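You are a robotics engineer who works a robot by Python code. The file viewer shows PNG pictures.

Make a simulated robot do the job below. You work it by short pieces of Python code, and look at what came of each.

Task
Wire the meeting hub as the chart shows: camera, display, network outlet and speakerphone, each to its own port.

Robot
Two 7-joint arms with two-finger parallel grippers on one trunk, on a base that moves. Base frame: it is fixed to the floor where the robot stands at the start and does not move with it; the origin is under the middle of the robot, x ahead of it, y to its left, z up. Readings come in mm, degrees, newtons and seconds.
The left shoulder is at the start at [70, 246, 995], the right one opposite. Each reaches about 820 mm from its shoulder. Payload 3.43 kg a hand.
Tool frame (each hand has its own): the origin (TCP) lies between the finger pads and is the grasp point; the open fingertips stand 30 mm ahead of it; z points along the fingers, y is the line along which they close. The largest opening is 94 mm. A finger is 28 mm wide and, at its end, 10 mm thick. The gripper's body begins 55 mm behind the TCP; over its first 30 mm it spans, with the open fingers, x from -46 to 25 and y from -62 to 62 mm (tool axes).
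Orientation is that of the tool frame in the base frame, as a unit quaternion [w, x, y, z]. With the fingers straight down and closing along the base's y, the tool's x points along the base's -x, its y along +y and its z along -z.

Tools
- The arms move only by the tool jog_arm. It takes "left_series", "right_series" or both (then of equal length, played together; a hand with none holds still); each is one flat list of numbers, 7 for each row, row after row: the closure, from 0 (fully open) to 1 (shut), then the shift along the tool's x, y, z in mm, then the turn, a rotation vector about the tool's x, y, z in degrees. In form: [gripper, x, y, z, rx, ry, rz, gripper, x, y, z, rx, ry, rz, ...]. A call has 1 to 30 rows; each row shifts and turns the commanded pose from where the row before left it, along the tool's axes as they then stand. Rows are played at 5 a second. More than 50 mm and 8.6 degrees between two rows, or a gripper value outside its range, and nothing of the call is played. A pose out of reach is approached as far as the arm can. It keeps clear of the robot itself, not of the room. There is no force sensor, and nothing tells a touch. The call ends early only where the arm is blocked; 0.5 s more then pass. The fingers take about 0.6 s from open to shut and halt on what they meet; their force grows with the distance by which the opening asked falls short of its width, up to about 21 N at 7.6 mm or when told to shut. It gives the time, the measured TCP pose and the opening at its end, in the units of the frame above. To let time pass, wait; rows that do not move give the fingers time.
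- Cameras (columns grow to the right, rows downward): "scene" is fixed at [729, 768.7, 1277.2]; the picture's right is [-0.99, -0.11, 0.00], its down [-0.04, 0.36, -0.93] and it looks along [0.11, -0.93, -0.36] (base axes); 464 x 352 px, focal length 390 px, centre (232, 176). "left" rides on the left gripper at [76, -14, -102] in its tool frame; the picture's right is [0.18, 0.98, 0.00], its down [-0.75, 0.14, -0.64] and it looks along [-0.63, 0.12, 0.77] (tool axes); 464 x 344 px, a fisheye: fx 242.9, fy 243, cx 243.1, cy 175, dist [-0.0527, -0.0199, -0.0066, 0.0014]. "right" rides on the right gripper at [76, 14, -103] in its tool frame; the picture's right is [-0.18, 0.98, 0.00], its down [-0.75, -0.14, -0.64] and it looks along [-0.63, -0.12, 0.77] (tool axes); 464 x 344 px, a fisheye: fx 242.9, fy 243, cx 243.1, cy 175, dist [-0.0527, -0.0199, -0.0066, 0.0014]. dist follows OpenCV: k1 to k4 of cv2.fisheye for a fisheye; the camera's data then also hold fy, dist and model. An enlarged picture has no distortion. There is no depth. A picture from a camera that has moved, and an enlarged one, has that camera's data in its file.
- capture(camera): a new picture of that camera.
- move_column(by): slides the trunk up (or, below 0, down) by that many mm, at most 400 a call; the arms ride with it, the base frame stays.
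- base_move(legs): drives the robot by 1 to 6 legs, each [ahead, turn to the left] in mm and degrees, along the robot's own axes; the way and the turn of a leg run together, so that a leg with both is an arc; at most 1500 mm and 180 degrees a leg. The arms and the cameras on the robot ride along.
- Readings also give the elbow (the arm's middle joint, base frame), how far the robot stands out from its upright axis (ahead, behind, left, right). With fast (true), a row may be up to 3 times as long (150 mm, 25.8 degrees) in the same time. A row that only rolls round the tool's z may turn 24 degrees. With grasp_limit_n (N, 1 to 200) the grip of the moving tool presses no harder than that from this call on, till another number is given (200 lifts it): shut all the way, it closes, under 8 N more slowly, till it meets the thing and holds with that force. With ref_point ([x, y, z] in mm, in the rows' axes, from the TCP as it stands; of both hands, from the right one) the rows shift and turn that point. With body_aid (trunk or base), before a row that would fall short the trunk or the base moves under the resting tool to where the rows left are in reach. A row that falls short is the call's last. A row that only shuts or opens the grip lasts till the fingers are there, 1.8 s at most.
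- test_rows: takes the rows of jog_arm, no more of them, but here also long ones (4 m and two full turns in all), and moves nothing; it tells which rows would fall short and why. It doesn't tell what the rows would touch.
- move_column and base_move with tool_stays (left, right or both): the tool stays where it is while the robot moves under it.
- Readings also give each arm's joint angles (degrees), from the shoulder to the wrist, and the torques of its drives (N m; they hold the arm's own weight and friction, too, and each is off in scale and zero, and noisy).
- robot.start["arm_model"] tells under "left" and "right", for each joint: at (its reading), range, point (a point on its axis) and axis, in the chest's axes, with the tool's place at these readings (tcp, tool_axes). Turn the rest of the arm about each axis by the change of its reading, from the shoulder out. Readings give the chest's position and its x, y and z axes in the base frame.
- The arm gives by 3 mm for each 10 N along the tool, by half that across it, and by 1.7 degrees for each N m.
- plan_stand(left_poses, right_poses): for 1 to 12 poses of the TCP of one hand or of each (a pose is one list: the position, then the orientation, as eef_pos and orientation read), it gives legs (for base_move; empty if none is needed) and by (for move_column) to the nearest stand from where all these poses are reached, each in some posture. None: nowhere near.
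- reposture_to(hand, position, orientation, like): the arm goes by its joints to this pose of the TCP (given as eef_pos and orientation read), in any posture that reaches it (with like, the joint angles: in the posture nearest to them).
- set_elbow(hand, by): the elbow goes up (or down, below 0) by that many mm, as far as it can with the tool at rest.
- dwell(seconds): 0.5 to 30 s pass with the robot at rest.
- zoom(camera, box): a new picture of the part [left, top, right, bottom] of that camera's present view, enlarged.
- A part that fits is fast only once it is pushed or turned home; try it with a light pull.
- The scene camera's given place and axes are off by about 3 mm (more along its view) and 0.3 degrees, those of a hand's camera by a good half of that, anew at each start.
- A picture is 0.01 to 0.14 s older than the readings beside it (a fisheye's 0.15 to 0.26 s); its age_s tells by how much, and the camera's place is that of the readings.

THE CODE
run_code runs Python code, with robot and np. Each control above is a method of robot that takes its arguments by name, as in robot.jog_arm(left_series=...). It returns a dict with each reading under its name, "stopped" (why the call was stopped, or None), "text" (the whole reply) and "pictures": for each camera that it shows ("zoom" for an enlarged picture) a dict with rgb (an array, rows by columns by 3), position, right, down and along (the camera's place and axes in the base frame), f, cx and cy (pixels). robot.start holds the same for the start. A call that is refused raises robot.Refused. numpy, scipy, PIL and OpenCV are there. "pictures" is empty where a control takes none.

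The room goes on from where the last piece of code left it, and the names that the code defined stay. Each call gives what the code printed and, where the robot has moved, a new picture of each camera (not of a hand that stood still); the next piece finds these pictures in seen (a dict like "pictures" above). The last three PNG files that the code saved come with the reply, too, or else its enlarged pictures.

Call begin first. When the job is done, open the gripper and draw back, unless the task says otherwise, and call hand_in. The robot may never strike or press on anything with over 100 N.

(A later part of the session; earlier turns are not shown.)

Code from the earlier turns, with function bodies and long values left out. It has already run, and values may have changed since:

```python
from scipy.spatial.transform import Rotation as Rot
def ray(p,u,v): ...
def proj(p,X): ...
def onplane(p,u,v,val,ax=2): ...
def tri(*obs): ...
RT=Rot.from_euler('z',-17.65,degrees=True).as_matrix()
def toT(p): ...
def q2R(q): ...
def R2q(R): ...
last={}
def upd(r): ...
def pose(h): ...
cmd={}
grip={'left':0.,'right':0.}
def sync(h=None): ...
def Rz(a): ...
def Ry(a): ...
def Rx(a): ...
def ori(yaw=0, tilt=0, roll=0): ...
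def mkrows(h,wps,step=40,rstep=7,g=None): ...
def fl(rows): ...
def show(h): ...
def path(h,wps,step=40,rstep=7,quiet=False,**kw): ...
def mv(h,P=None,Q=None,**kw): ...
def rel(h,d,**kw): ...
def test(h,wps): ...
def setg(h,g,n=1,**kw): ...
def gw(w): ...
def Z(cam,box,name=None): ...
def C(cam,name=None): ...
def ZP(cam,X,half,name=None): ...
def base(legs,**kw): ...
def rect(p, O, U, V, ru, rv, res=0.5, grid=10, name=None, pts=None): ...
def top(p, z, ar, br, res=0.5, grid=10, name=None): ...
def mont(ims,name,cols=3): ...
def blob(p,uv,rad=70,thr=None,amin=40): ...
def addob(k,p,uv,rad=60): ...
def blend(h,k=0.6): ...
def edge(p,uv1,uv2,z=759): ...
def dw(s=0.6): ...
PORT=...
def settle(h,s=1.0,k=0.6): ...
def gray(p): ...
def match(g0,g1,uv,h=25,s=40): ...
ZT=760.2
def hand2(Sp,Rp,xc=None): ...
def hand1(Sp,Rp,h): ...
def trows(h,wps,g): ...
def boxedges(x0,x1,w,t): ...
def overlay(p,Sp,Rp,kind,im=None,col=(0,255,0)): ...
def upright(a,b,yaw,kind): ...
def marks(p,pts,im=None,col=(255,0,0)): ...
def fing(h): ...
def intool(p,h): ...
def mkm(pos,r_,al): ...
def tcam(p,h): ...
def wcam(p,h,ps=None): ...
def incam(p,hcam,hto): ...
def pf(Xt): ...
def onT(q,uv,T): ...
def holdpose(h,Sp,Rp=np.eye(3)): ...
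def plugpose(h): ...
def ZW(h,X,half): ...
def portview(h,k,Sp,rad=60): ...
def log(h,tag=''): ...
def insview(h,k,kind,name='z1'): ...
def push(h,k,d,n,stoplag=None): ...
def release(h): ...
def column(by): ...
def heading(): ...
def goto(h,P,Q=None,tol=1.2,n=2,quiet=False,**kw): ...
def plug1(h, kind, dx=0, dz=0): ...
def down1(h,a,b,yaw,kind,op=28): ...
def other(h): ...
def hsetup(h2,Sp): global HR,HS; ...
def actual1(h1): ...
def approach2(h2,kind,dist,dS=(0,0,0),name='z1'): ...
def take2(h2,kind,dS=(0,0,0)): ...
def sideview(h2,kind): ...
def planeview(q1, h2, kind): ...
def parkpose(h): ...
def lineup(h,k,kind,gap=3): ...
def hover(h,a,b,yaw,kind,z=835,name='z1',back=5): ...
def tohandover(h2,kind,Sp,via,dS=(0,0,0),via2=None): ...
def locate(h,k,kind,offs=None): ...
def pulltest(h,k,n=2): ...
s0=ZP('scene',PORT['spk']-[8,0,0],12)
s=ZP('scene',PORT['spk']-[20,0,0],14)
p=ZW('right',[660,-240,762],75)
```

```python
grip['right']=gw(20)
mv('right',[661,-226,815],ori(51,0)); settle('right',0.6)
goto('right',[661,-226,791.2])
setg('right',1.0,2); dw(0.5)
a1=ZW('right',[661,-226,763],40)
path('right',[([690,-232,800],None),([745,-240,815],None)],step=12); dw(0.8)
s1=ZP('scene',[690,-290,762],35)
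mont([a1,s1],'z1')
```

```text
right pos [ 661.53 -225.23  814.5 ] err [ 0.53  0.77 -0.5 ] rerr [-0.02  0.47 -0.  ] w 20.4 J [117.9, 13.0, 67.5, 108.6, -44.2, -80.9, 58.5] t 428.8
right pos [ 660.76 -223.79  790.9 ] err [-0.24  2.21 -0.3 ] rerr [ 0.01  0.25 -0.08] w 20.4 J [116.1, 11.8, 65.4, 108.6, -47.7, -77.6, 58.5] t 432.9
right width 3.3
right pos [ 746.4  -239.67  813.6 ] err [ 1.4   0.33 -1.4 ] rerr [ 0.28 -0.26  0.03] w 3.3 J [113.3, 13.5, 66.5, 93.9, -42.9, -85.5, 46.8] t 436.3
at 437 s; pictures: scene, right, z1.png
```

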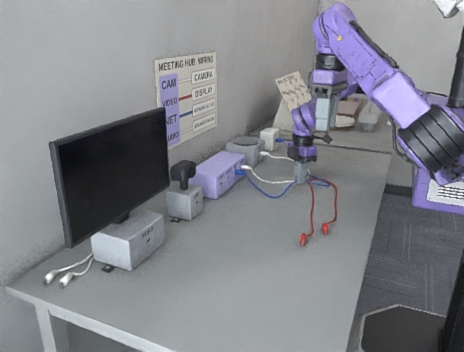

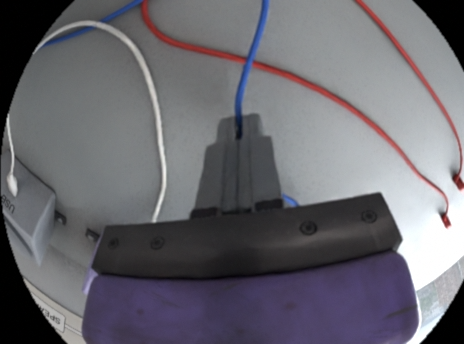

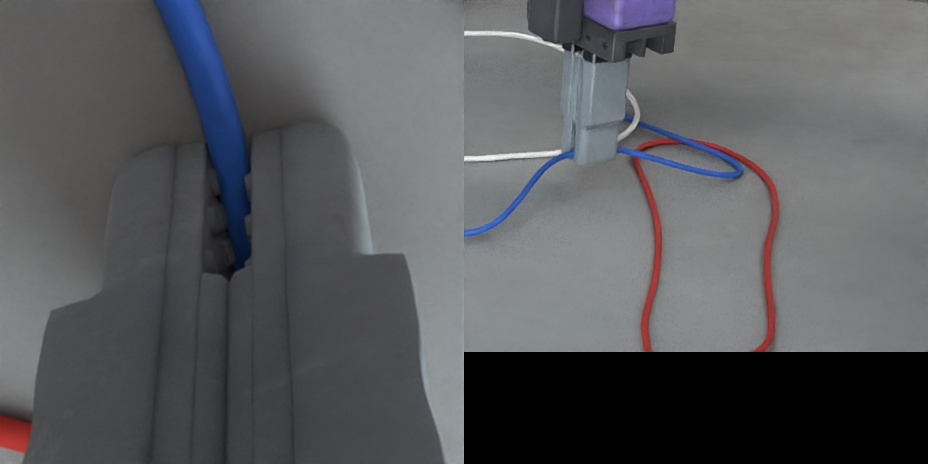

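```python
path('right',[([735,-245,860],None),([675,-255,850],ori(45,0)),([672,-255,800],None)],step=15)
setg('right',gw(25),2); dw(0.5)
mv('right',[672,-255,900],None); dw(0.8)
s1=ZP('scene',[720,-280,762],50)
mont([s1],'z1')
```

```text
right pos [ 671.2  -255.62  799.5 ] err [-0.8  -0.62 -0.5 ] rerr [0.31 0.19 0.28] w 3.3 J [118.3, 17.5, 63.7, 111.7, -47.2, -77.9, 61.5] t 440.2
right width 25.2
right pos [ 670.2 -257.1  897.7] err [-1.8 -2.1 -2.3] rerr [ 0.14 -0.08  0.17] w 25.2 J [128.3, 20.5, 70.0, 109.6, -30.9, -89.5, 60.7] t 442.7
at 443 s; pictures: scene, right, z1.png
```

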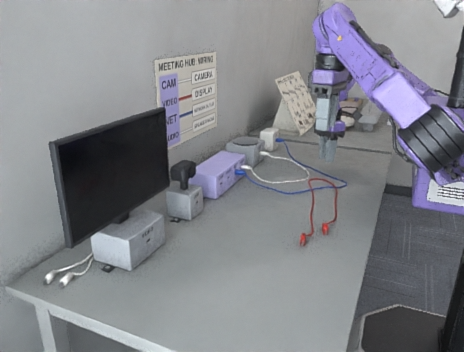

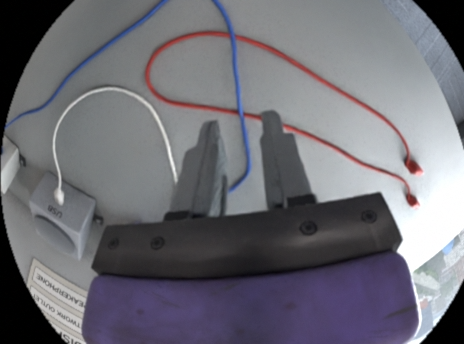

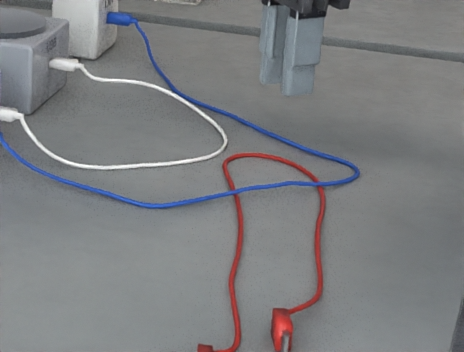

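```python
mv('right',[620,-520,1020],ori(0,0))
mv('left',[560,250,1080],ori(80,10)); setg('left',0,2); settle('left'); blend('right')
p=wcam(C('left'),'left')
top(p,0,(-600,1400),(-200,1600),2.5,100,'z1')
```

```text
right pos [ 616.85 -522.15 1015.8 ] err [-3.15 -2.15 -4.2 ] rerr [-0.39 -0.29 -0.04] w 25.2 J [157.8, 71.6, 59.6, 126.1, -3.6, -134.5, 105.1] t 445.6
left pos [ 615.4   91.6 1080.8] err [  55.4 -158.4    0.8] rerr [ 6.15  6.27 71.87] w 31.9 J [168.5, 72.7, 54.4, 113.4, 18.8, -164.7, 123.8] t 447.3
left width 93.4
at 449 s; pictures: scene, right, left, z1.png
```

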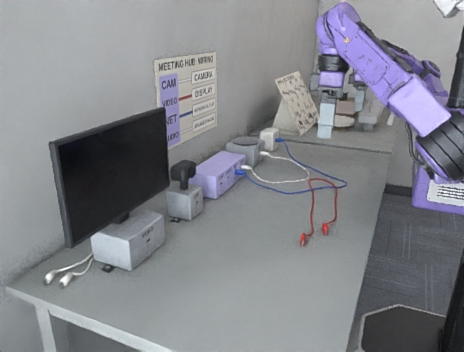

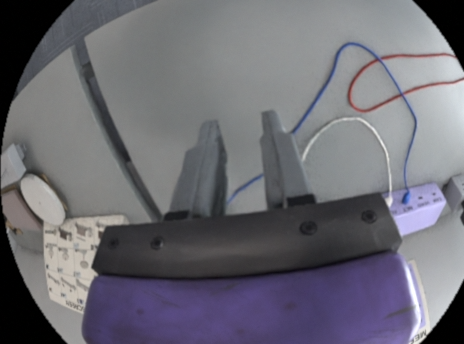

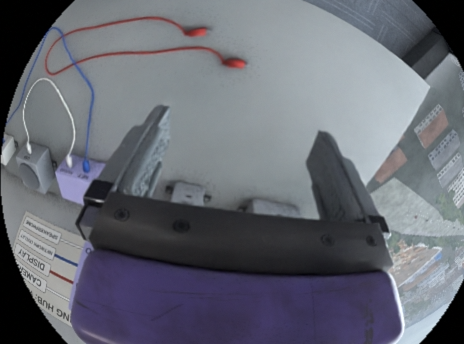

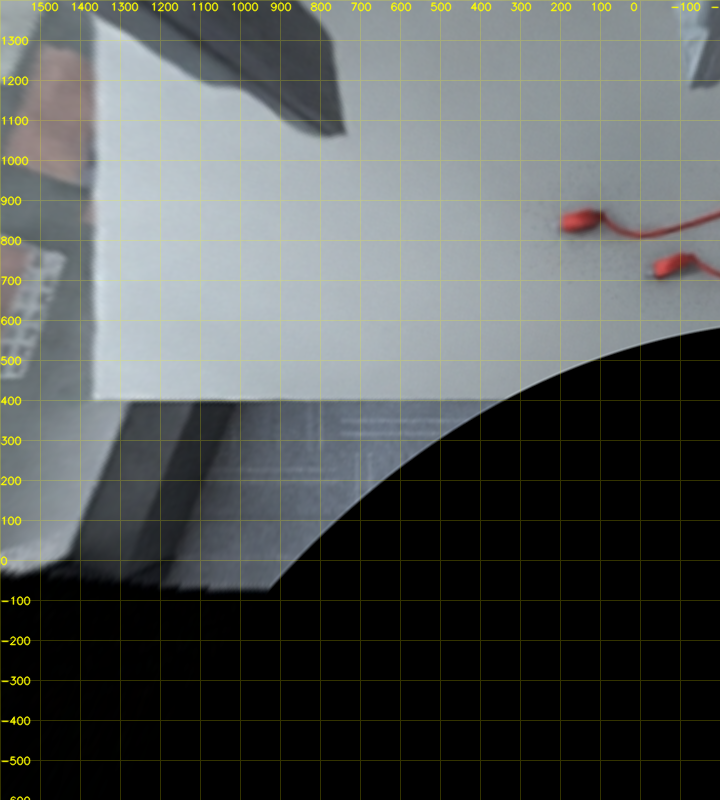

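```python
def path(h,wps,step=40,rstep=7,quiet=False,**kw):
    rows,poses=mkrows(h,wps,step,rstep)
    for i in range(0,len(rows),30):
        r=upd(robot.jog_arm(**{h+'_series':fl(rows[i:i+30])},**kw))
        cmd[h]=poses[min(i+29,len(rows)-1)]
        p,R=pose(h)
        bad=np.linalg.norm(p-cmd[h][0])>14 or np.degrees(Rot.from_matrix(R.T@cmd[h][1]).magnitude())>3
        if r['stopped'] or bad:
            print('FELL SHORT',r['text'][:400]); show(h); dw(0.6); sync(h); raise RuntimeError('move fell short')
    if not quiet: show(h)
    return True
sync()
mv('left',[640,20,1020],ori(0,0))
mv('right',[640,-520,1020],ori(0,0))
print(heading(),last['stands out'])
column(60)
base([[-260,0],[0,55],[535,0],[0,-55.5]])
dw(0.8); sync(); print(heading()); show('left'); show('right')
```

```text
left pos [ 639.9    19.54 1020.4 ] err [-0.1  -0.46  0.4 ] rerr [-0.11  0.02 -0.04] w 93.4 J [144.1, 68.9, 70.9, 120.0, -4.9, -138.0, 104.8] t 450.4
right pos [ 640.91 -518.59 1020.1 ] err [0.91 1.41 0.1 ] rerr [0.04 0.23 0.41] w 25.2 J [154.7, 67.1, 59.7, 121.0, -6.0, -132.2, 101.6] t 451.1
0.8097131936985029 [418.0, 272.0, 578.0, 578.0]
chest [ 281.27 -257.02 1053.1 ]
base [ 341.31  184.89 1052.7 ] [380.9, 71.0, -18.2]
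-0.4823554128721419
left pos [ 705.66  452.35 1082.1 ] err [0. 0. 0.] rerr [0. 0. 0.] w 93.4 J [144.5, 69.0, 70.5, 120.0, -5.0, -137.6, 104.4] t 463.2
right pos [ 695.66  -86.44 1079.2 ] err [0. 0. 0.] rerr [0. 0. 0.] w 25.2 J [154.6, 67.1, 59.8, 120.9, -6.0, -132.3, 101.6] t 463.2
at 463 s; pictures: scene, right, left
```

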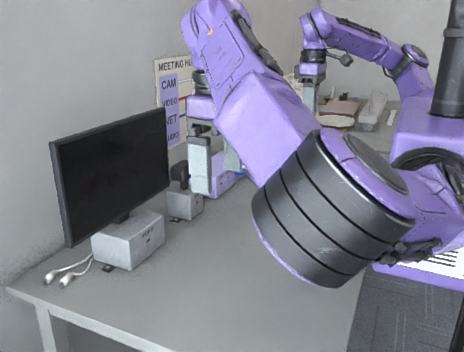

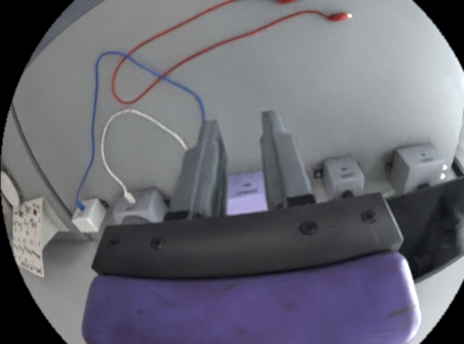

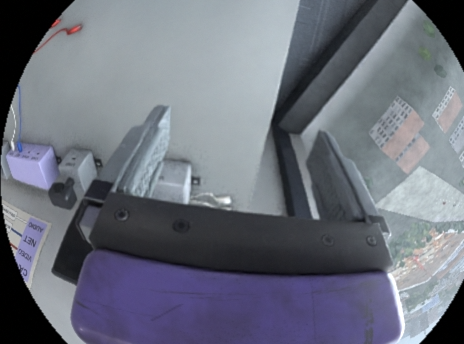

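```python
pA=wcam(C('left'),'left')
i1=top(pA,0,(300,1700),(300,1400),2.5,100)
mv('left',[850,440,930],ori(0,25)); settle('left')
pB=wcam(C('left'),'left'); zB=ZW('left',[1090,455,770],45)
print('elbow',RT.T@np.array(last['left_elbow']))
sB=ZP('scene',[1085,440,790],45)
mont([i1,zB,sB],'z1')
```

```text
left pos [851.23 440.11 930.  ] err [ 1.23  0.11 -0.  ] rerr [-0.21  0.5   0.42] w 93.4 J [114.6, 67.6, 71.7, 120.9, -73.8, -89.0, 81.0] t 465.0
elbow [ 545.26  685.7  1102.5 ]
at 466 s; pictures: scene, left, z1.png
```

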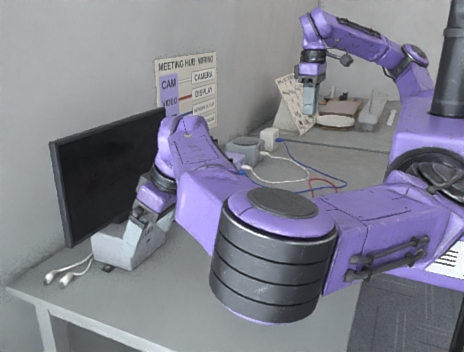

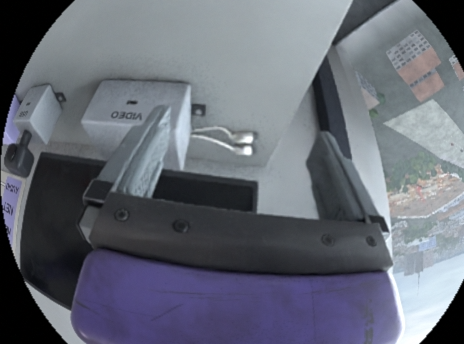

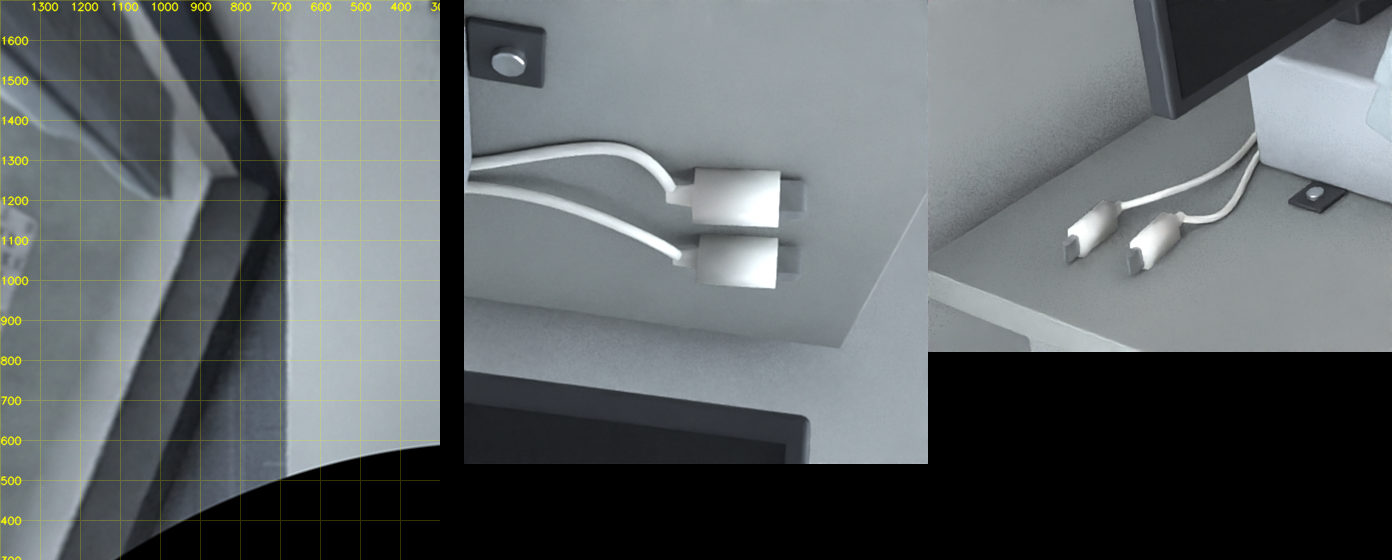

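```python
# trim the scene camera with known ports
def sfix(p,dx=np.zeros(3)):
    q=dict(p); q['position']=p['position']+dx; return q
print('screen corner',tri((zB,343,417),(sB,245,117)))
print('bolt',tri((zB,45,64),(sB,387,191)))
for n,uv,z in (('P1 top front',(314,227),776),('P1 top rear',(228,221),776),('P1 bot front',(316,171),760),('P1 bot rear',(230,168),760),('P2 top front',(311,288),776),('P2 top rear',(232,283),776),('tbl corner',(375,347),760)):
    print(n,onplane(zB,*uv,z))
for a in (1005,1015,1025): print(a,onplane(zB,343,417,a,0),onplane(zB,0,370,a,0),onplane(sB,245,117,a,0),onplane(sB,225,110,a+14,0))
print('disp',onplane(pB,132.5,102,958,0))
z2=ZW('left',[958,305,805],25); c=blob(z2,proj(z2,[958,305,805]),120,amin=200); print(c,onplane(z2,*c,958,0))
top(zB,768,(1020,1180),(370,530),0.25,10,'z1')
```

```text
screen corner (array([1017.36,  481.99,  866.3 ]), array([2.74, 2.74]))
bolt (array([1021.33,  389.99,  764.79]), array([2.28, 2.28]))
P1 top front [1062.97  479.53  776.  ]
P1 top rear [1067.15  451.6   776.  ]
P1 bot front [1054.5   477.58  760.  ]
P1 bot rear [1060.28  449.94  760.  ]
P2 top front [1101.84  486.34  776.  ]
P2 top rear [1106.43  458.39  776.  ]
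tbl corner [1168.82  526.17  760.  ]
1005 [1005.    480.32  869.04] [1005.    395.45  868.82] [1005.    492.89  878.63] [1019.    491.94  878.52]
1015 [1015.    482.38  864.45] [1015.    394.32  864.22] [1015.    484.41  871.3 ] [1029.    483.66  871.37]
1025 [1025.    484.43  859.86] [1025.    393.18  859.62] [1025.    475.93  863.96] [1039.    475.38  864.21]
disp [958.   311.44 807.3 ]
[283.76 270.78] [958.   310.69 808.66]
at 466 s; pictures: z1.png
```

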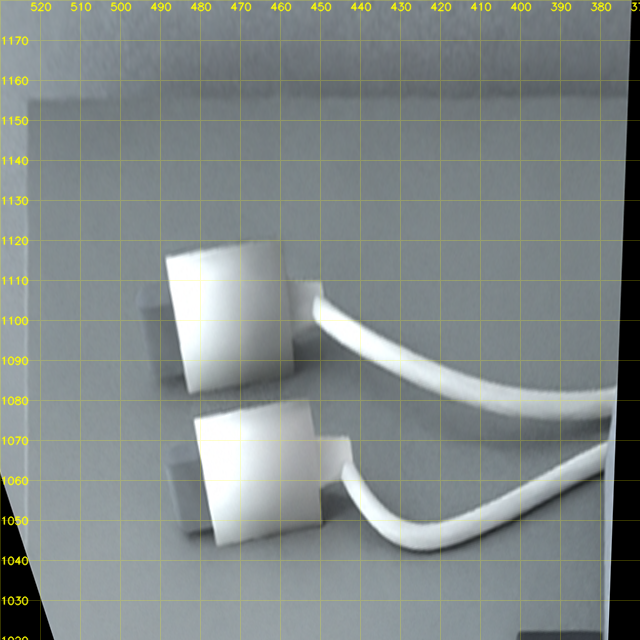

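```python
PORT['disp']=[962,310,806]
mv('left',[740,440,960],ori(-30,20))
base([[70,0.5]]); column(-50); dw(0.6); sync()
RW=ori(-80,49)
PW=np.array([1060.7,468.7,772.4])-RW[:,2]*30
print(PW)
test('left',[([900,510,860],RW),(PW-RW[:,2]*33,RW),(PW,RW)])
```

```text
left pos [739.33 439.56 961.5 ] err [-0.67 -0.44  1.5 ] rerr [-0.08 -0.22  0.18] w 93.4 J [122.6, 85.7, 74.9, 137.1, -53.5, -97.8, 52.4] t 467.5
base [ 409.74  184.2  1052.7 ] [448.3, 52.6, -17.7]
chest [ 410.02  183.98 1004.8 ]
[1056.77  491.    792.08]
every row is in reach
at 471 s; pictures: scene, right, left
```

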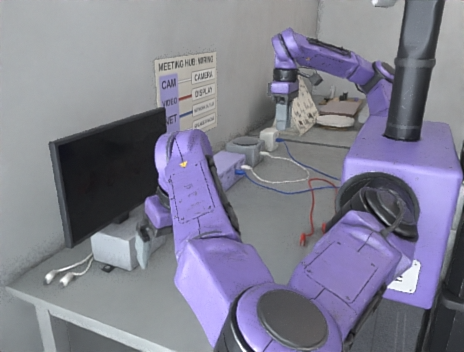

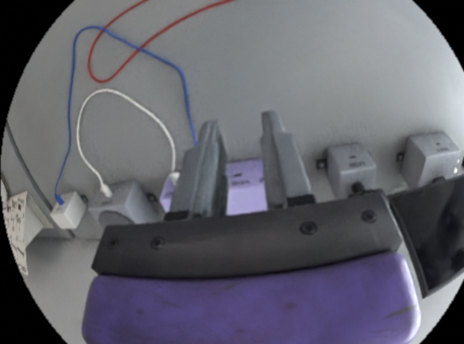

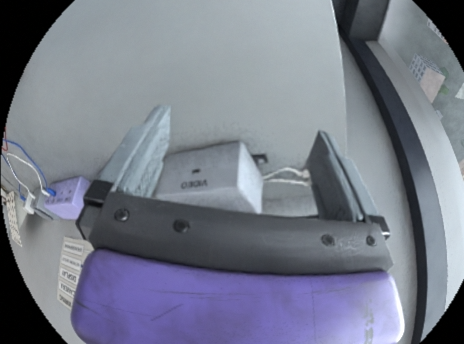

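```python
def elb(h): return RT.T@np.array(last[h+'_elbow'])
def wrist(h):
    P,R=pose(h); return P-R[:,2]*190
grip['left']=gw(27)
mv('left',[900,515,830],RW,step=25); settle('left')
print('elbow',elb('left'),'wrist',wrist('left'),last['stands out'])
mv('left',[975,518,817],RW,step=15); settle('left')
print('elbow',elb('left'),'wrist',wrist('left'),last['stands out'])
zL=ZW('left',[1070,470,775],55); sB=ZP('scene',[1020,520,850],90)
mont([overlay(zL,*upright(1059,478.5,100,'white'),'white'),sB],'z1')
```

```text
left pos [899.21 514.25 830.9 ] err [-0.79 -0.75  0.9 ] rerr [-0.23 -0.05  0.12] w 27.4 J [109.7, 81.8, 60.5, 97.5, -17.9, -75.9, -60.0] t 473.4
elbow [ 546.92  711.83 1016.6 ] wrist [873.26 655.22 955.56] [532.0, 272.0, 590.0, 578.0]
left pos [975.51 517.85 814.6 ] err [ 0.51 -0.15 -2.4 ] rerr [ 0.1  -0.1   0.06] w 27.4 J [103.4, 65.1, 61.2, 76.6, -6.9, -78.2, -67.2] t 476.0
elbow [ 626.66  682.85 1018.8 ] wrist [950.11 659.23 939.23] [608.0, 272.0, 567.0, 577.0]
at 477 s; pictures: scene, left, z1.png
```

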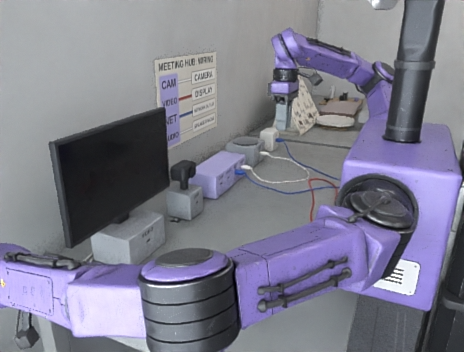

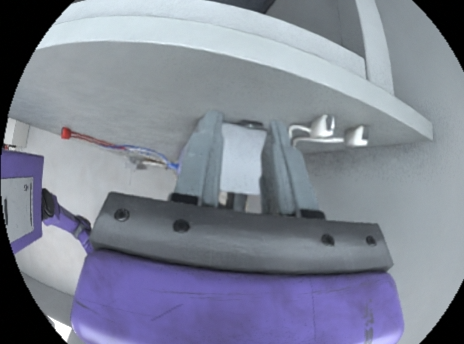

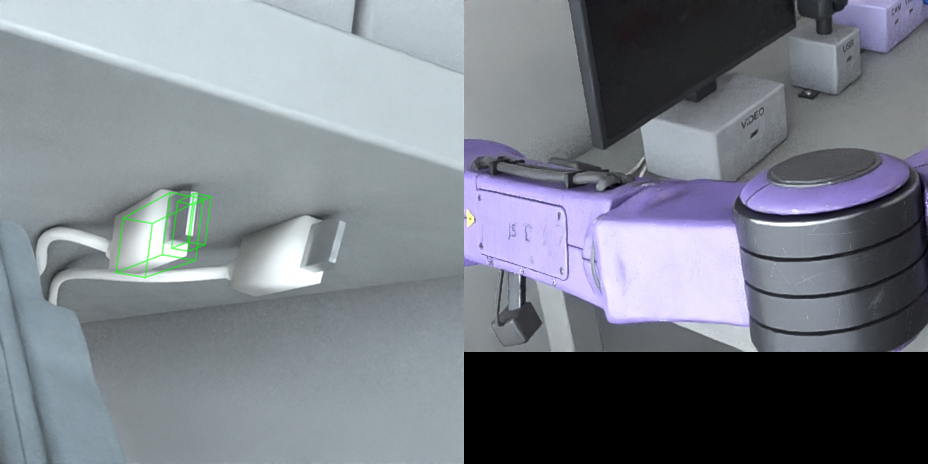

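```python
PW=PW+[-3.5,0,0]
mv('left',PW-RW[:,2]*32,RW,step=10); settle('left')
print('elbow',elb('left'),'wrist',wrist('left'),last['stands out'],last['left_joint torques'])
zL=ZW('left',[1058,470,770],45)
zR=ZW('right',[1030,500,860],40)
mont([marks(zL,fing('left'),overlay(zL,*upright(1055.5,478,100,'white'),'white')),zR],'z1')
```

```text
left pos [1049.23  516.02  814.  ] err [0.16 1.24 0.92] rerr [0.06 0.02 0.16] w 27.4 J [95.7, 47.0, 63.8, 49.1, 4.5, -88.3, -69.0] t 479.0
elbow [ 694.91  623.34 1010.4 ] wrist [1024.09  657.27  938.43] [682.0, 272.0, 529.0, 577.0] [18.45, -0.24, 5.45, -1.89, 0.73, 0.28, 0.0]
at 480 s; pictures: scene, left, z1.png
```

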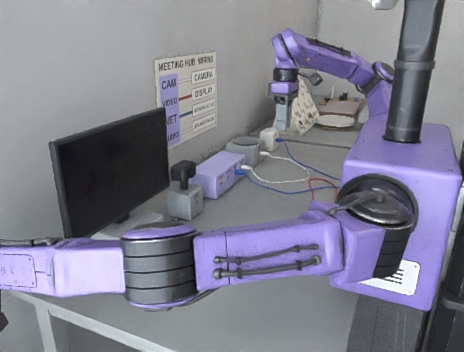

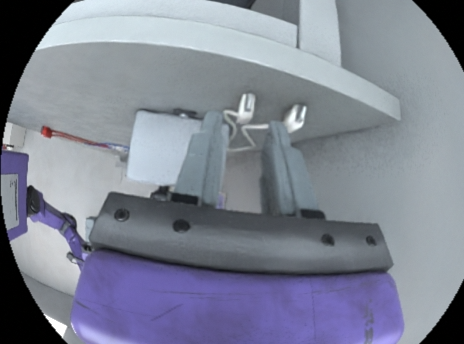

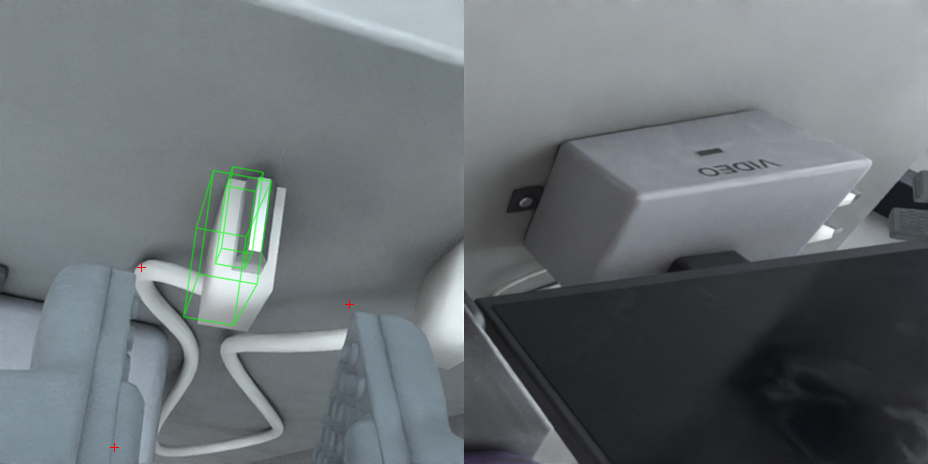

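```python
PW=PW+[1.8,2.5,0]
mv('left',PW-RW[:,2]*10,RW,step=6); settle('left',0.6)
mv('left',PW,RW,step=4); dw(0.7); show('left'); print(last['left_joint torques'])
z0=ZW('left',[1058,470,770],45)
setg('left',1.0,2); dw(0.5)
z1=ZW('left',[1058,470,770],45)
mont([z0,z1],'z1')
```

```text
left pos [1054.25  501.25  799.2 ] err [0.49 0.32 0.56] rerr [-0.05 -0.09  0.13] w 27.4 J [94.1, 45.3, 63.7, 48.8, 4.3, -85.7, -70.4] t 481.3
left pos [1055.49  492.72  791.1 ] err [ 0.42 -0.78 -0.98] rerr [-0.    0.01  0.02] w 27.4 J [93.3, 44.5, 63.6, 49.1, 4.0, -83.9, -71.1] t 483.0
left pos [1055.68  492.78  790.9 ] err [ 0.61 -0.72 -1.18] rerr [0.06 0.02 0.16] w 27.4 J [93.3, 44.4, 63.6, 49.0, 4.0, -84.0, -71.2] t 483.7
[19.41, -0.05, 5.15, -2.02, 0.74, 0.26, -0.02]
left width 7.9
at 485 s; pictures: scene, left, z1.png
```

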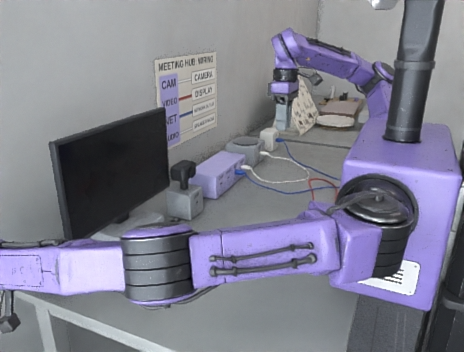

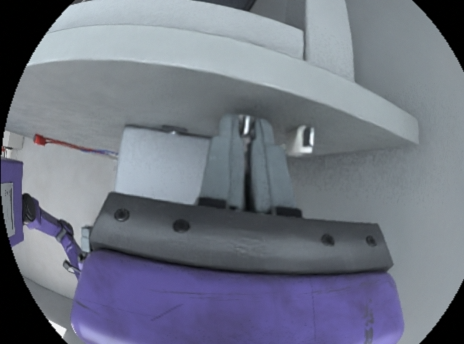

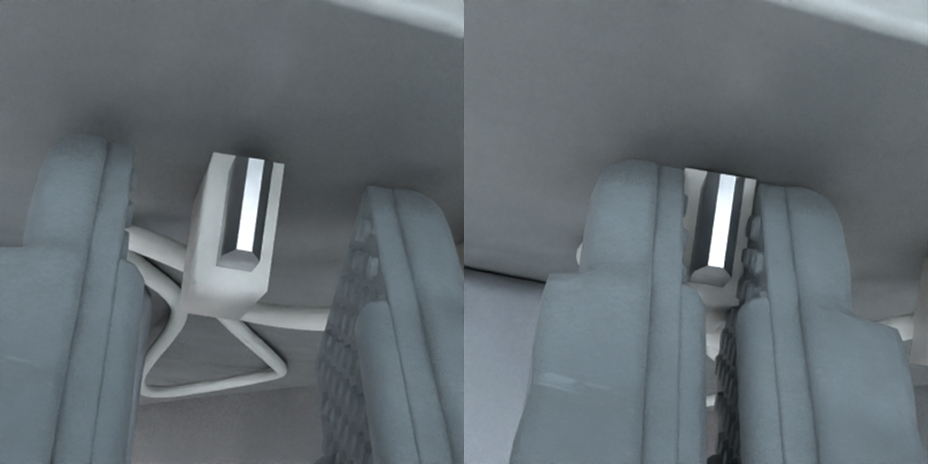

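```python
mv('left',PW-RW[:,2]*32,RW,step=8)
mv('left',[940,518,815],RW,step=15); dw(0.6)
print(last['left_joint torques'])
c1=C('left')
mv('left',[820,505,815],ori(-80,30),step=15); dw(0.6)
print(last['left_joint torques'],elb('left'))
c2=C('left'); z=ZP('scene',[1000,440,770],70)
mont([c1,c2,z],'z1')
```

```text
left pos [1051.17  516.53  813.3 ] err [ 0.29 -0.75  0.22] rerr [ 0.09  0.44 -0.04] w 7.9 J [95.7, 46.1, 63.2, 47.8, 5.0, -88.8, -68.9] t 486.4
left pos [938.21 517.32 813.8 ] err [-1.79 -0.68 -1.2 ] rerr [ 0.09  0.44 -0.04] w 7.9 J [107.4, 72.7, 58.9, 87.3, -12.5, -75.3, -64.9] t 488.4
[13.23, -3.2, 7.12, -0.92, 0.7, 0.33, -0.01]
left pos [819.98 504.68 814.9 ] err [-0.02 -0.32 -0.1 ] rerr [0.08 0.35 0.04] w 7.9 J [119.5, 94.1, 57.6, 120.0, -43.9, -84.7, -33.3] t 492.1
[8.4, -5.17, 6.8, 0.47, 0.46, 0.45, -0.04] [491.79 720.84 992.4 ]
at 493 s; pictures: scene, left, z1.png
```

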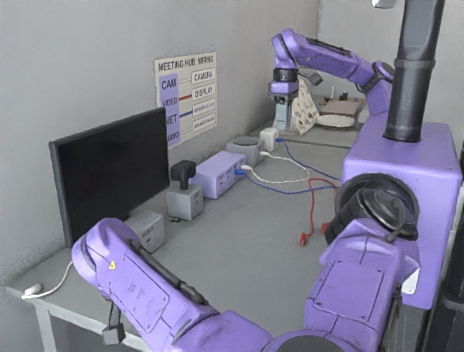

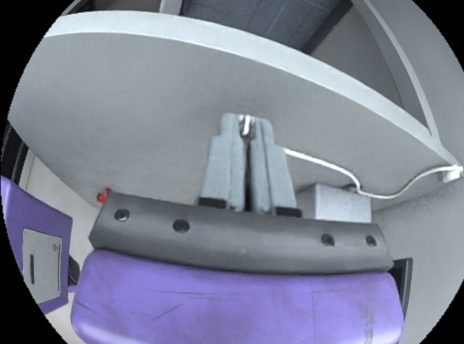

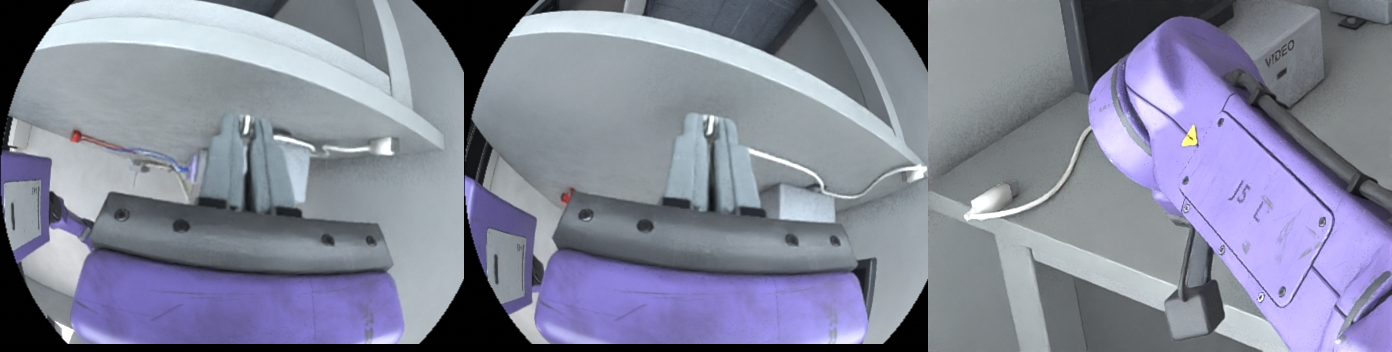

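```python
ims=[]
for P,Q in (([790,460,815],ori(-80,20)),([760,420,815],ori(-80,10)),([720,400,815],ori(-80,0))):
    mv('left',P,Q,step=10); dw(0.6)
    ims.append(Z('scene',[0,235,110,318]))
mont(ims,'z1')
```

```text
left pos [790.82 460.45 815.  ] err [ 0.82  0.45 -0.  ] rerr [ 0.18  0.15 -0.27] w 7.9 J [119.8, 90.5, 58.4, 131.2, -52.7, -87.6, -15.3] t 494.6
left pos [758.98 420.   815.9 ] err [-1.02 -0.    0.9 ] rerr [-0.09  0.17  0.01] w 7.9 J [121.1, 82.1, 58.3, 139.8, -56.6, -92.3, 3.5] t 496.7
FELL SHORT t: 499.3
left_eef_pos: [823.1, 164.6, 815.3]
left_orientation: [0.016, 0.751, 0.66, -0.022]
left_width: 7.9
left_joint angles: [122.8, 76.6, 58.6, 143.8, -54.3, -97.9, 15.0]
left_joint torques: [8.43, -3.35, 4.3, -0.39, 0.32, 0.0, 0.02]
left_elbow: [754.3, 501.4, 1035.4]
left hand out of reach, approached as far as the arm can: row 4 (row 4: joint 4 at its end (1 is at the shoulder); short by 7.0 
left pos [734.45 406.42 815.3 ] err [14.45  6.42  0.3 ] rerr [ 0.28 -3.1  -0.27] w 7.9 J [122.8, 76.6, 58.6, 143.8, -54.3, -97.9, 15.0] t 499.3
Traceback (most recent call last):
  File "code84", line 4, in <module>
    mv('left',P,Q,step=10); dw(0.6)
    ~~^^^^^^^^^^^^^^^^^^^^
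  File "code7", line 53, in mv
    def mv(h,P=None,Q=None,**kw): return path(h,[(P,Q)],**kw)
                                         ~~~~^^^^^^^^^^^^^^^^
  File "code76", line 10, in path
    print('FELL SHORT',r['text'][:400]); show(h); dw(0.6); sync(h); raise RuntimeError('move fell short')
                                                                    ^^^^^^^^^^^^^^^^^^^^^^^^^^^^^^^^^^^^^
RuntimeError: move fell short
at 500 s; pictures: scene, left, 927_zoom.png, 930_zoom.png
```

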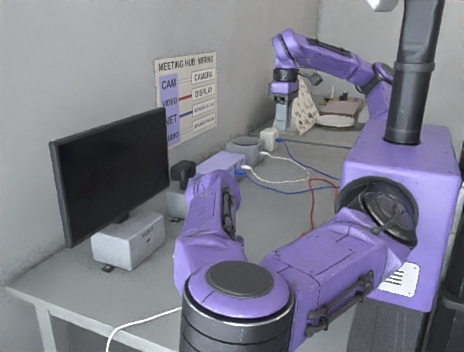

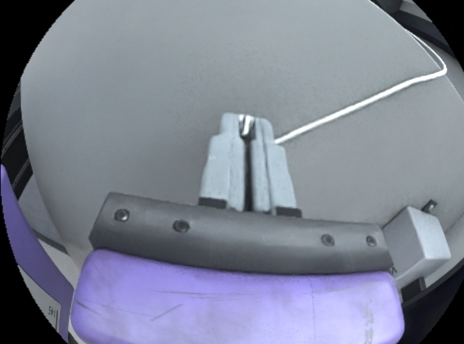

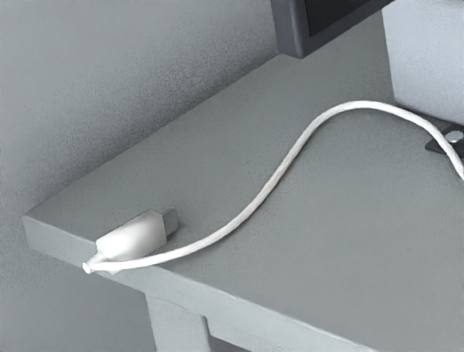

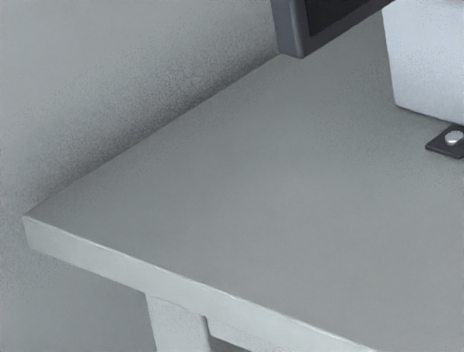

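```python
mv('left',[800,400,900],ori(-80,10),step=15)
column(200); dw(0.6); sync()
c1=Z('scene',[40,220,240,352])
test('left',[([810,330,1170],ori(-60,20)),([810,200,1200],ori(-40,20))])
show('left')
mont([c1],'z1')
```

```text
left pos [802.68 398.11 899.6 ] err [ 2.68 -1.89 -0.4 ] rerr [0.02 0.24 0.25] w 7.9 J [129.5, 69.6, 64.9, 128.3, -37.9, -99.3, 6.2] t 505.7
chest [ 408.94  183.74 1197.3 ]
every row is in reach
left pos [ 801.52  399.43 1098.6 ] err [0. 0. 0.] rerr [0. 0. 0.] w 7.9 J [128.1, 70.0, 66.2, 128.4, -38.1, -99.8, 6.5] t 509.4
at 509 s; pictures: scene, right, left, z1.png
```

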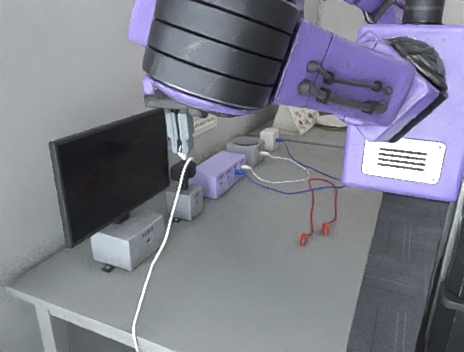

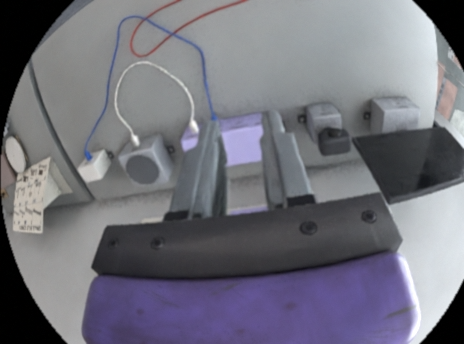

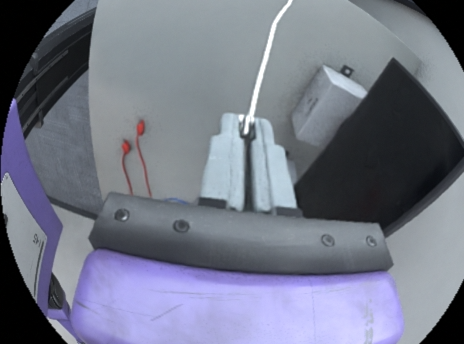

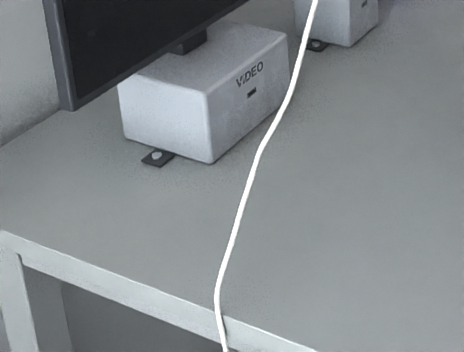

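```python
ims=[]
for P,Q in (([810,350,1190],ori(-60,20)),([810,300,1240],ori(-50,22)),([810,230,1250],ori(-40,22))):
    mv('left',P,Q,step=12); dw(0.8); print(last['left_joint torques'])
    ims.append(Z('scene',[60,200,260,352]))
mont(ims,'z1')
```

```text
left pos [ 808.54  350.34 1191.1 ] err [-1.46  0.34  1.1 ] rerr [0.04 0.02 0.06] w 7.9 J [138.9, 63.7, 69.8, 124.9, -31.1, -93.4, 27.6] t 511.9
[10.49, -3.51, 6.15, -3.93, 0.06, 0.35, -0.05]
left pos [ 810.15  297.12 1240.  ] err [ 0.15 -2.88 -0.  ] rerr [ 0.46 -0.1  -0.  ] w 7.9 J [143.4, 52.5, 72.8, 119.6, -28.3, -91.0, 42.2] t 514.4
[10.57, -2.49, 5.3, -5.19, 0.0, 0.28, 0.0]
left pos [ 808.83  228.7  1251.2 ] err [-1.17 -1.3   1.2 ] rerr [0.3  0.01 0.17] w 7.9 J [146.6, 37.2, 72.7, 114.0, -28.7, -85.6, 56.6] t 517.8
[10.83, 0.5, 4.49, -5.91, -0.19, 0.22, -0.05]
at 519 s; pictures: scene, left, z1.png
```

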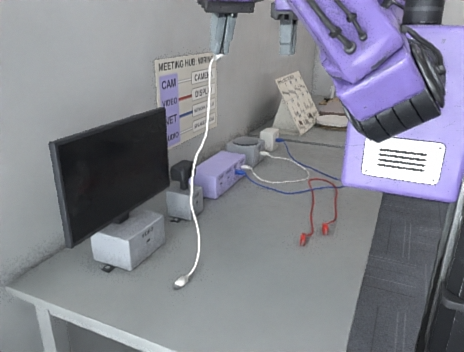

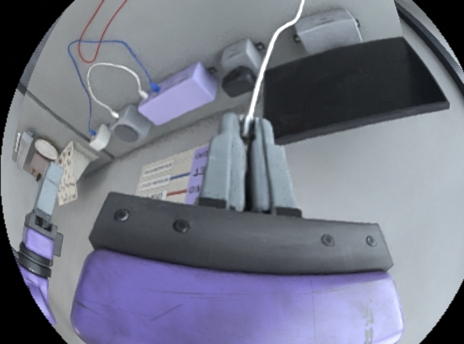

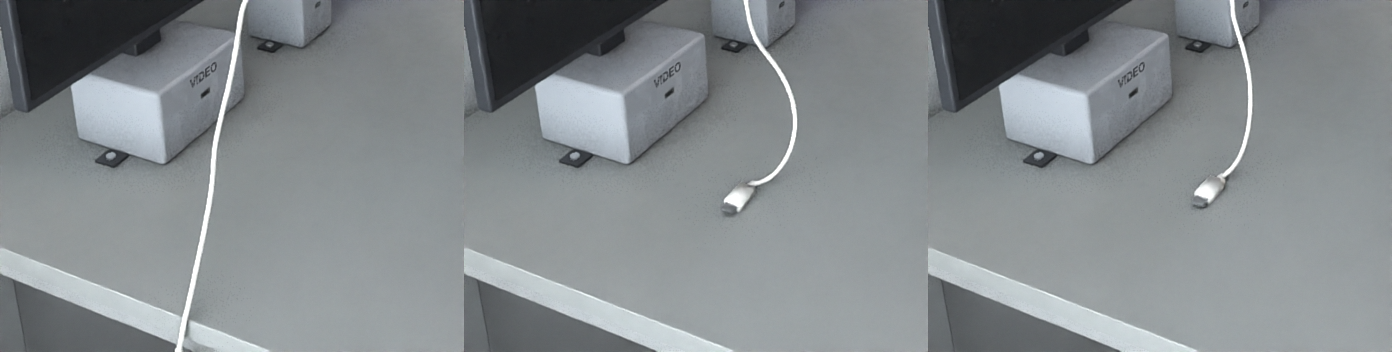

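```python
mv('left',[800,150,1180],ori(-60,25),step=15)
column(-200); dw(0.6); sync()
base([[-120,0]],tool_stays='left'); dw(0.6); sync()
mv('right',[640,-150,1020],ori(0,0))
show('left')
test('left',[([770,110,900],ori(-100,45)),([770,110,793],ori(-100,49))])
```

```text
left pos [ 795.85  146.81 1181.9 ] err [-4.15 -3.19  1.9 ] rerr [-0.03 -0.06 -0.12] w 7.9 J [132.6, 28.8, 77.7, 116.3, -43.3, -70.6, 44.1] t 521.0
chest [408.65 183.65 998.1 ]
base [290.01 185.15 997.5 ] [327.2, 87.5, -18.0]
right pos [ 640.38 -150.84 1021.5 ] err [ 0.38 -0.84  1.5 ] rerr [-0.11  0.02  0.07] w 25.2 J [158.8, 78.6, 56.8, 120.1, 0.0, -149.2, 105.0] t 529.3
left pos [796.18 148.07 981.  ] err [0.07 0.44 0.1 ] rerr [ 0.19 -0.16  0.03] w 7.9 J [123.0, 22.2, 76.7, 92.0, -41.2, -76.1, 28.3] t 529.3
every row is in reach
at 529 s; pictures: scene, right, left
```

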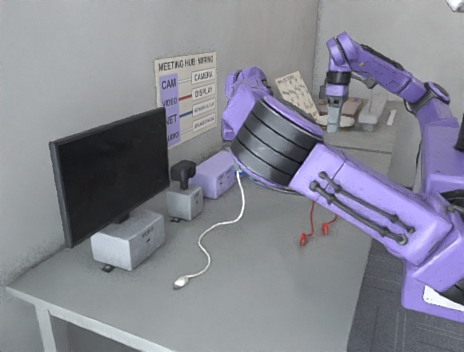

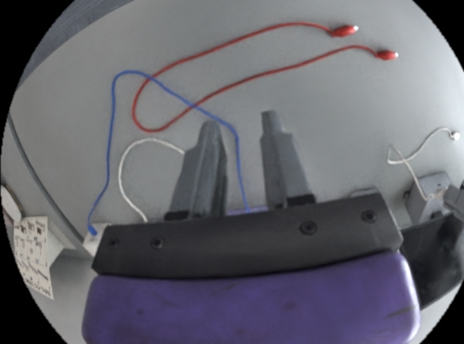

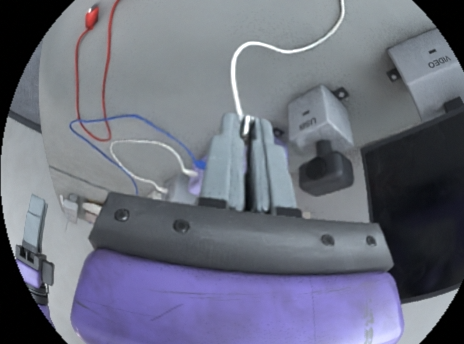

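```python
path('left',[([810,90,900],ori(-90,40)),([765,135,820],ori(-100,49))],step=15); settle('left')
goto('left',[750,165,792.8],ori(-100,49),step=8)
setg('left',gw(28),2); dw(0.5)
rel('left',-cmd['left'][1][:,2]*30+[0,0,10],step=10)
mv('left',[760,270,960],ori(0,0)); setg('left',0,2); settle('left')
p=wcam(C('left'),'left')
zz=ZP('scene',[800,230,765],60)
mont([top(p,ZT+5,(600,960),(-20,440),0.7,20),zz],'z1')
```

```text
left pos [765.75 135.87 819.  ] err [ 0.75  0.87 -1.  ] rerr [-0.26 -0.08  0.09] w 7.9 J [83.9, 33.2, 89.6, 96.7, -44.2, -58.3, -35.0] t 532.6
left pos [750.56 164.83 793.9 ] err [ 0.56 -0.17  1.1 ] rerr [-0.15  0.02  0.1 ] w 7.9 J [81.7, 39.1, 88.0, 102.0, -45.7, -56.0, -38.1] t 535.9
left width 27.9
left pos [754.83 185.71 822.9 ] err [ 0.89 -1.59  0.42] rerr [-0.06  0.07  0.06] w 27.9 J [84.8, 42.6, 89.1, 103.3, -41.2, -60.0, -37.6] t 538.5
left pos [760.61 271.08 961.5 ] err [0.61 1.08 1.5 ] rerr [ 0.08 -0.24  0.18] w 27.9 J [137.9, 25.9, 58.5, 97.0, -19.3, -96.9, 85.0] t 542.2
left width 94.1
at 544 s; pictures: scene, left, z1.png
```

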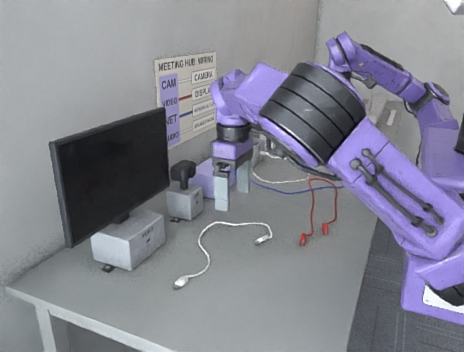

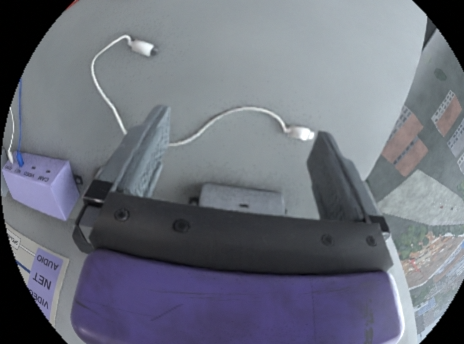

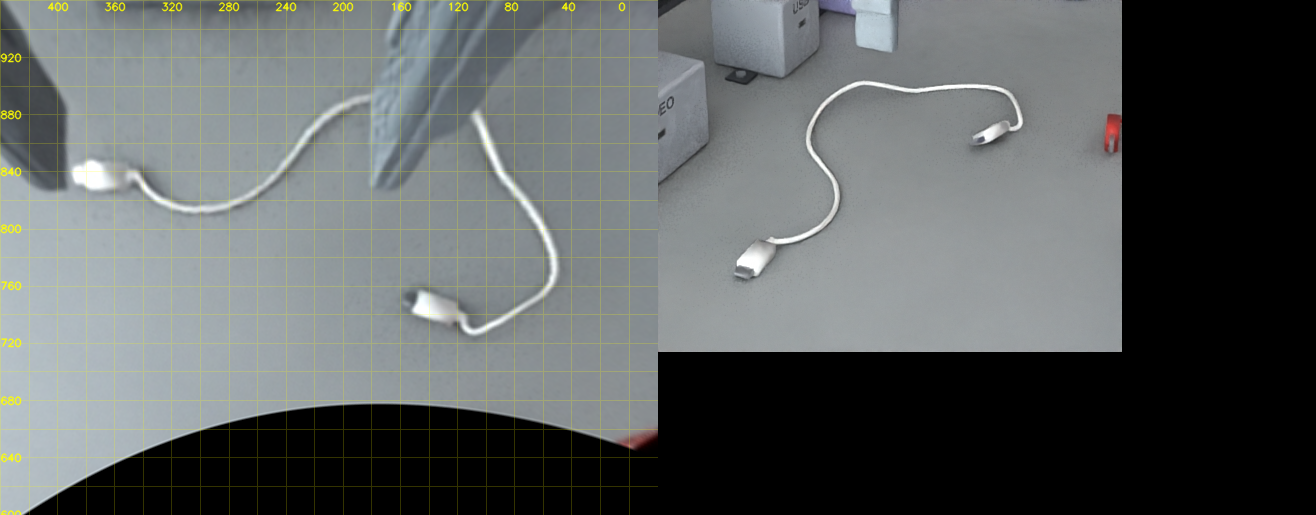

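```python
mv('left',[660,470,1020],ori(0,0))
base([[-135,0],[0,-45],[180,0],[0,45.3]]); dw(0.8); sync(); print(heading())
grip['right']=gw(50)
path('right',[([700,50,930],ori(40,0))])
def hover2(h,a,b,yaw,z=840,zt=768,name='z1'):
    d=Rz(yaw)[:,0]
    mv(h,np.array([a,b,z])-d*10,ori(yaw,10)); settle(h)
    c=np.array([a,b,ZT+6])-d*12
    p=ZW(h,c,38); s=ZP('scene',c,14)
    mont([p,top(p,zt,(c[0]-30,c[0]+30),(c[1]-30,c[1]+30),0.125,5),s],name)
    return p,s
p,s=hover2('right',748,147,72)
```

```text
left pos [ 659.32  470.03 1020.6 ] err [-0.68  0.03  0.6 ] rerr [ 0.55 -0.2   0.18] w 94.1 J [155.9, 68.5, 57.1, 118.7, -7.5, -133.1, 97.1] t 545.9
base [288.7   47.47 991.5 ] [291.6, -37.4, -18.6]
-1.0549108117279822
right pos [701.29  50.2  924.2 ] err [ 1.29  0.2  -5.8 ] rerr [0.09 0.13 0.09] w 50.3 J [120.7, 18.5, 78.6, 100.8, -30.1, -101.8, 68.6] t 556.0
right pos [744.63 138.28 837.4 ] err [-0.28  0.79 -2.6 ] rerr [ 0.15  0.15 -0.03] w 50.3 J [100.5, 7.5, 84.4, 88.2, -53.5, -91.4, 34.0] t 557.5
at 558 s; pictures: scene, right, left, z1.png
```

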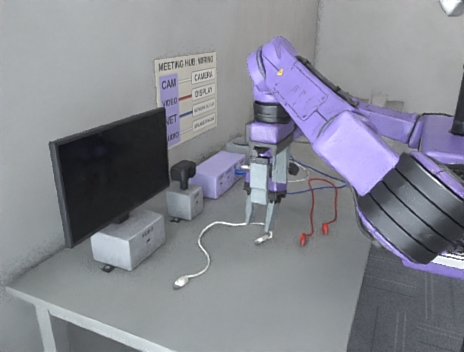

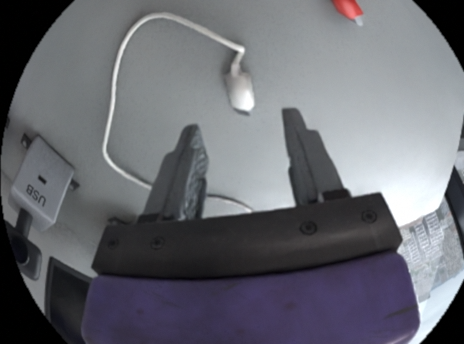

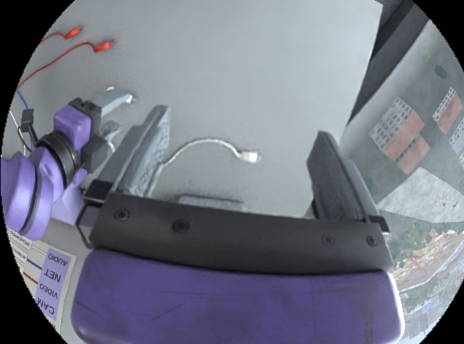

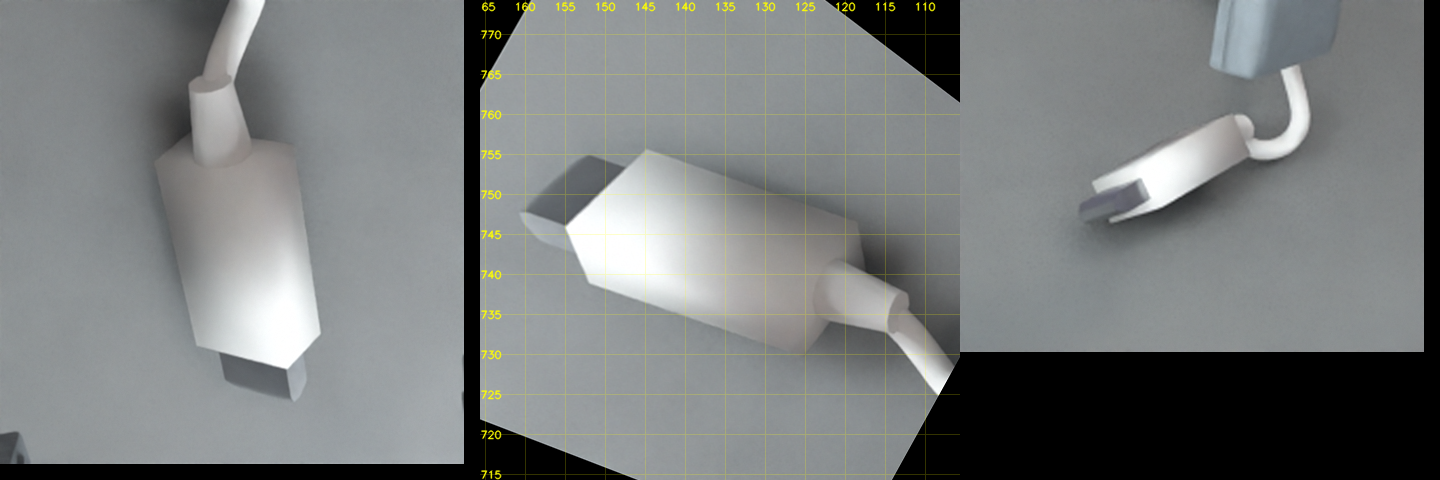

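```python
path('right',[([720,60,930],ori(40,0)),([660,-260,1000],ori(0,0))]); blend('right')
grip['left']=gw(50)
test('left',[([800,370,930],ori(45,10)),([838,355,800],ori(90,20))])
path('left',[([800,370,930],ori(45,10))])
p,s=hover2('left',838,382,90,zt=769.2)
```

```text
right pos [ 661.51 -261.12  997.9 ] err [ 1.51 -1.12 -2.1 ] rerr [-0.58 -0.03  0.07] w 50.3 J [150.1, 72.6, 59.7, 119.2, -11.7, -134.2, 94.9] t 561.8
every row is in reach
left pos [800.51 371.29 931.2 ] err [0.51 1.29 1.2 ] rerr [-0.25 -0.1   0.08] w 50.0 J [139.2, 58.6, 50.2, 103.2, -42.3, -106.8, 116.1] t 563.8
left pos [837.85 372.99 839.4 ] err [-0.15  0.99 -0.6 ] rerr [-0.06 -0.42 -0.  ] w 50.0 J [129.4, 45.8, 41.2, 91.7, -43.8, -93.9, 151.7] t 565.6
at 567 s; pictures: scene, right, left, z1.png
```

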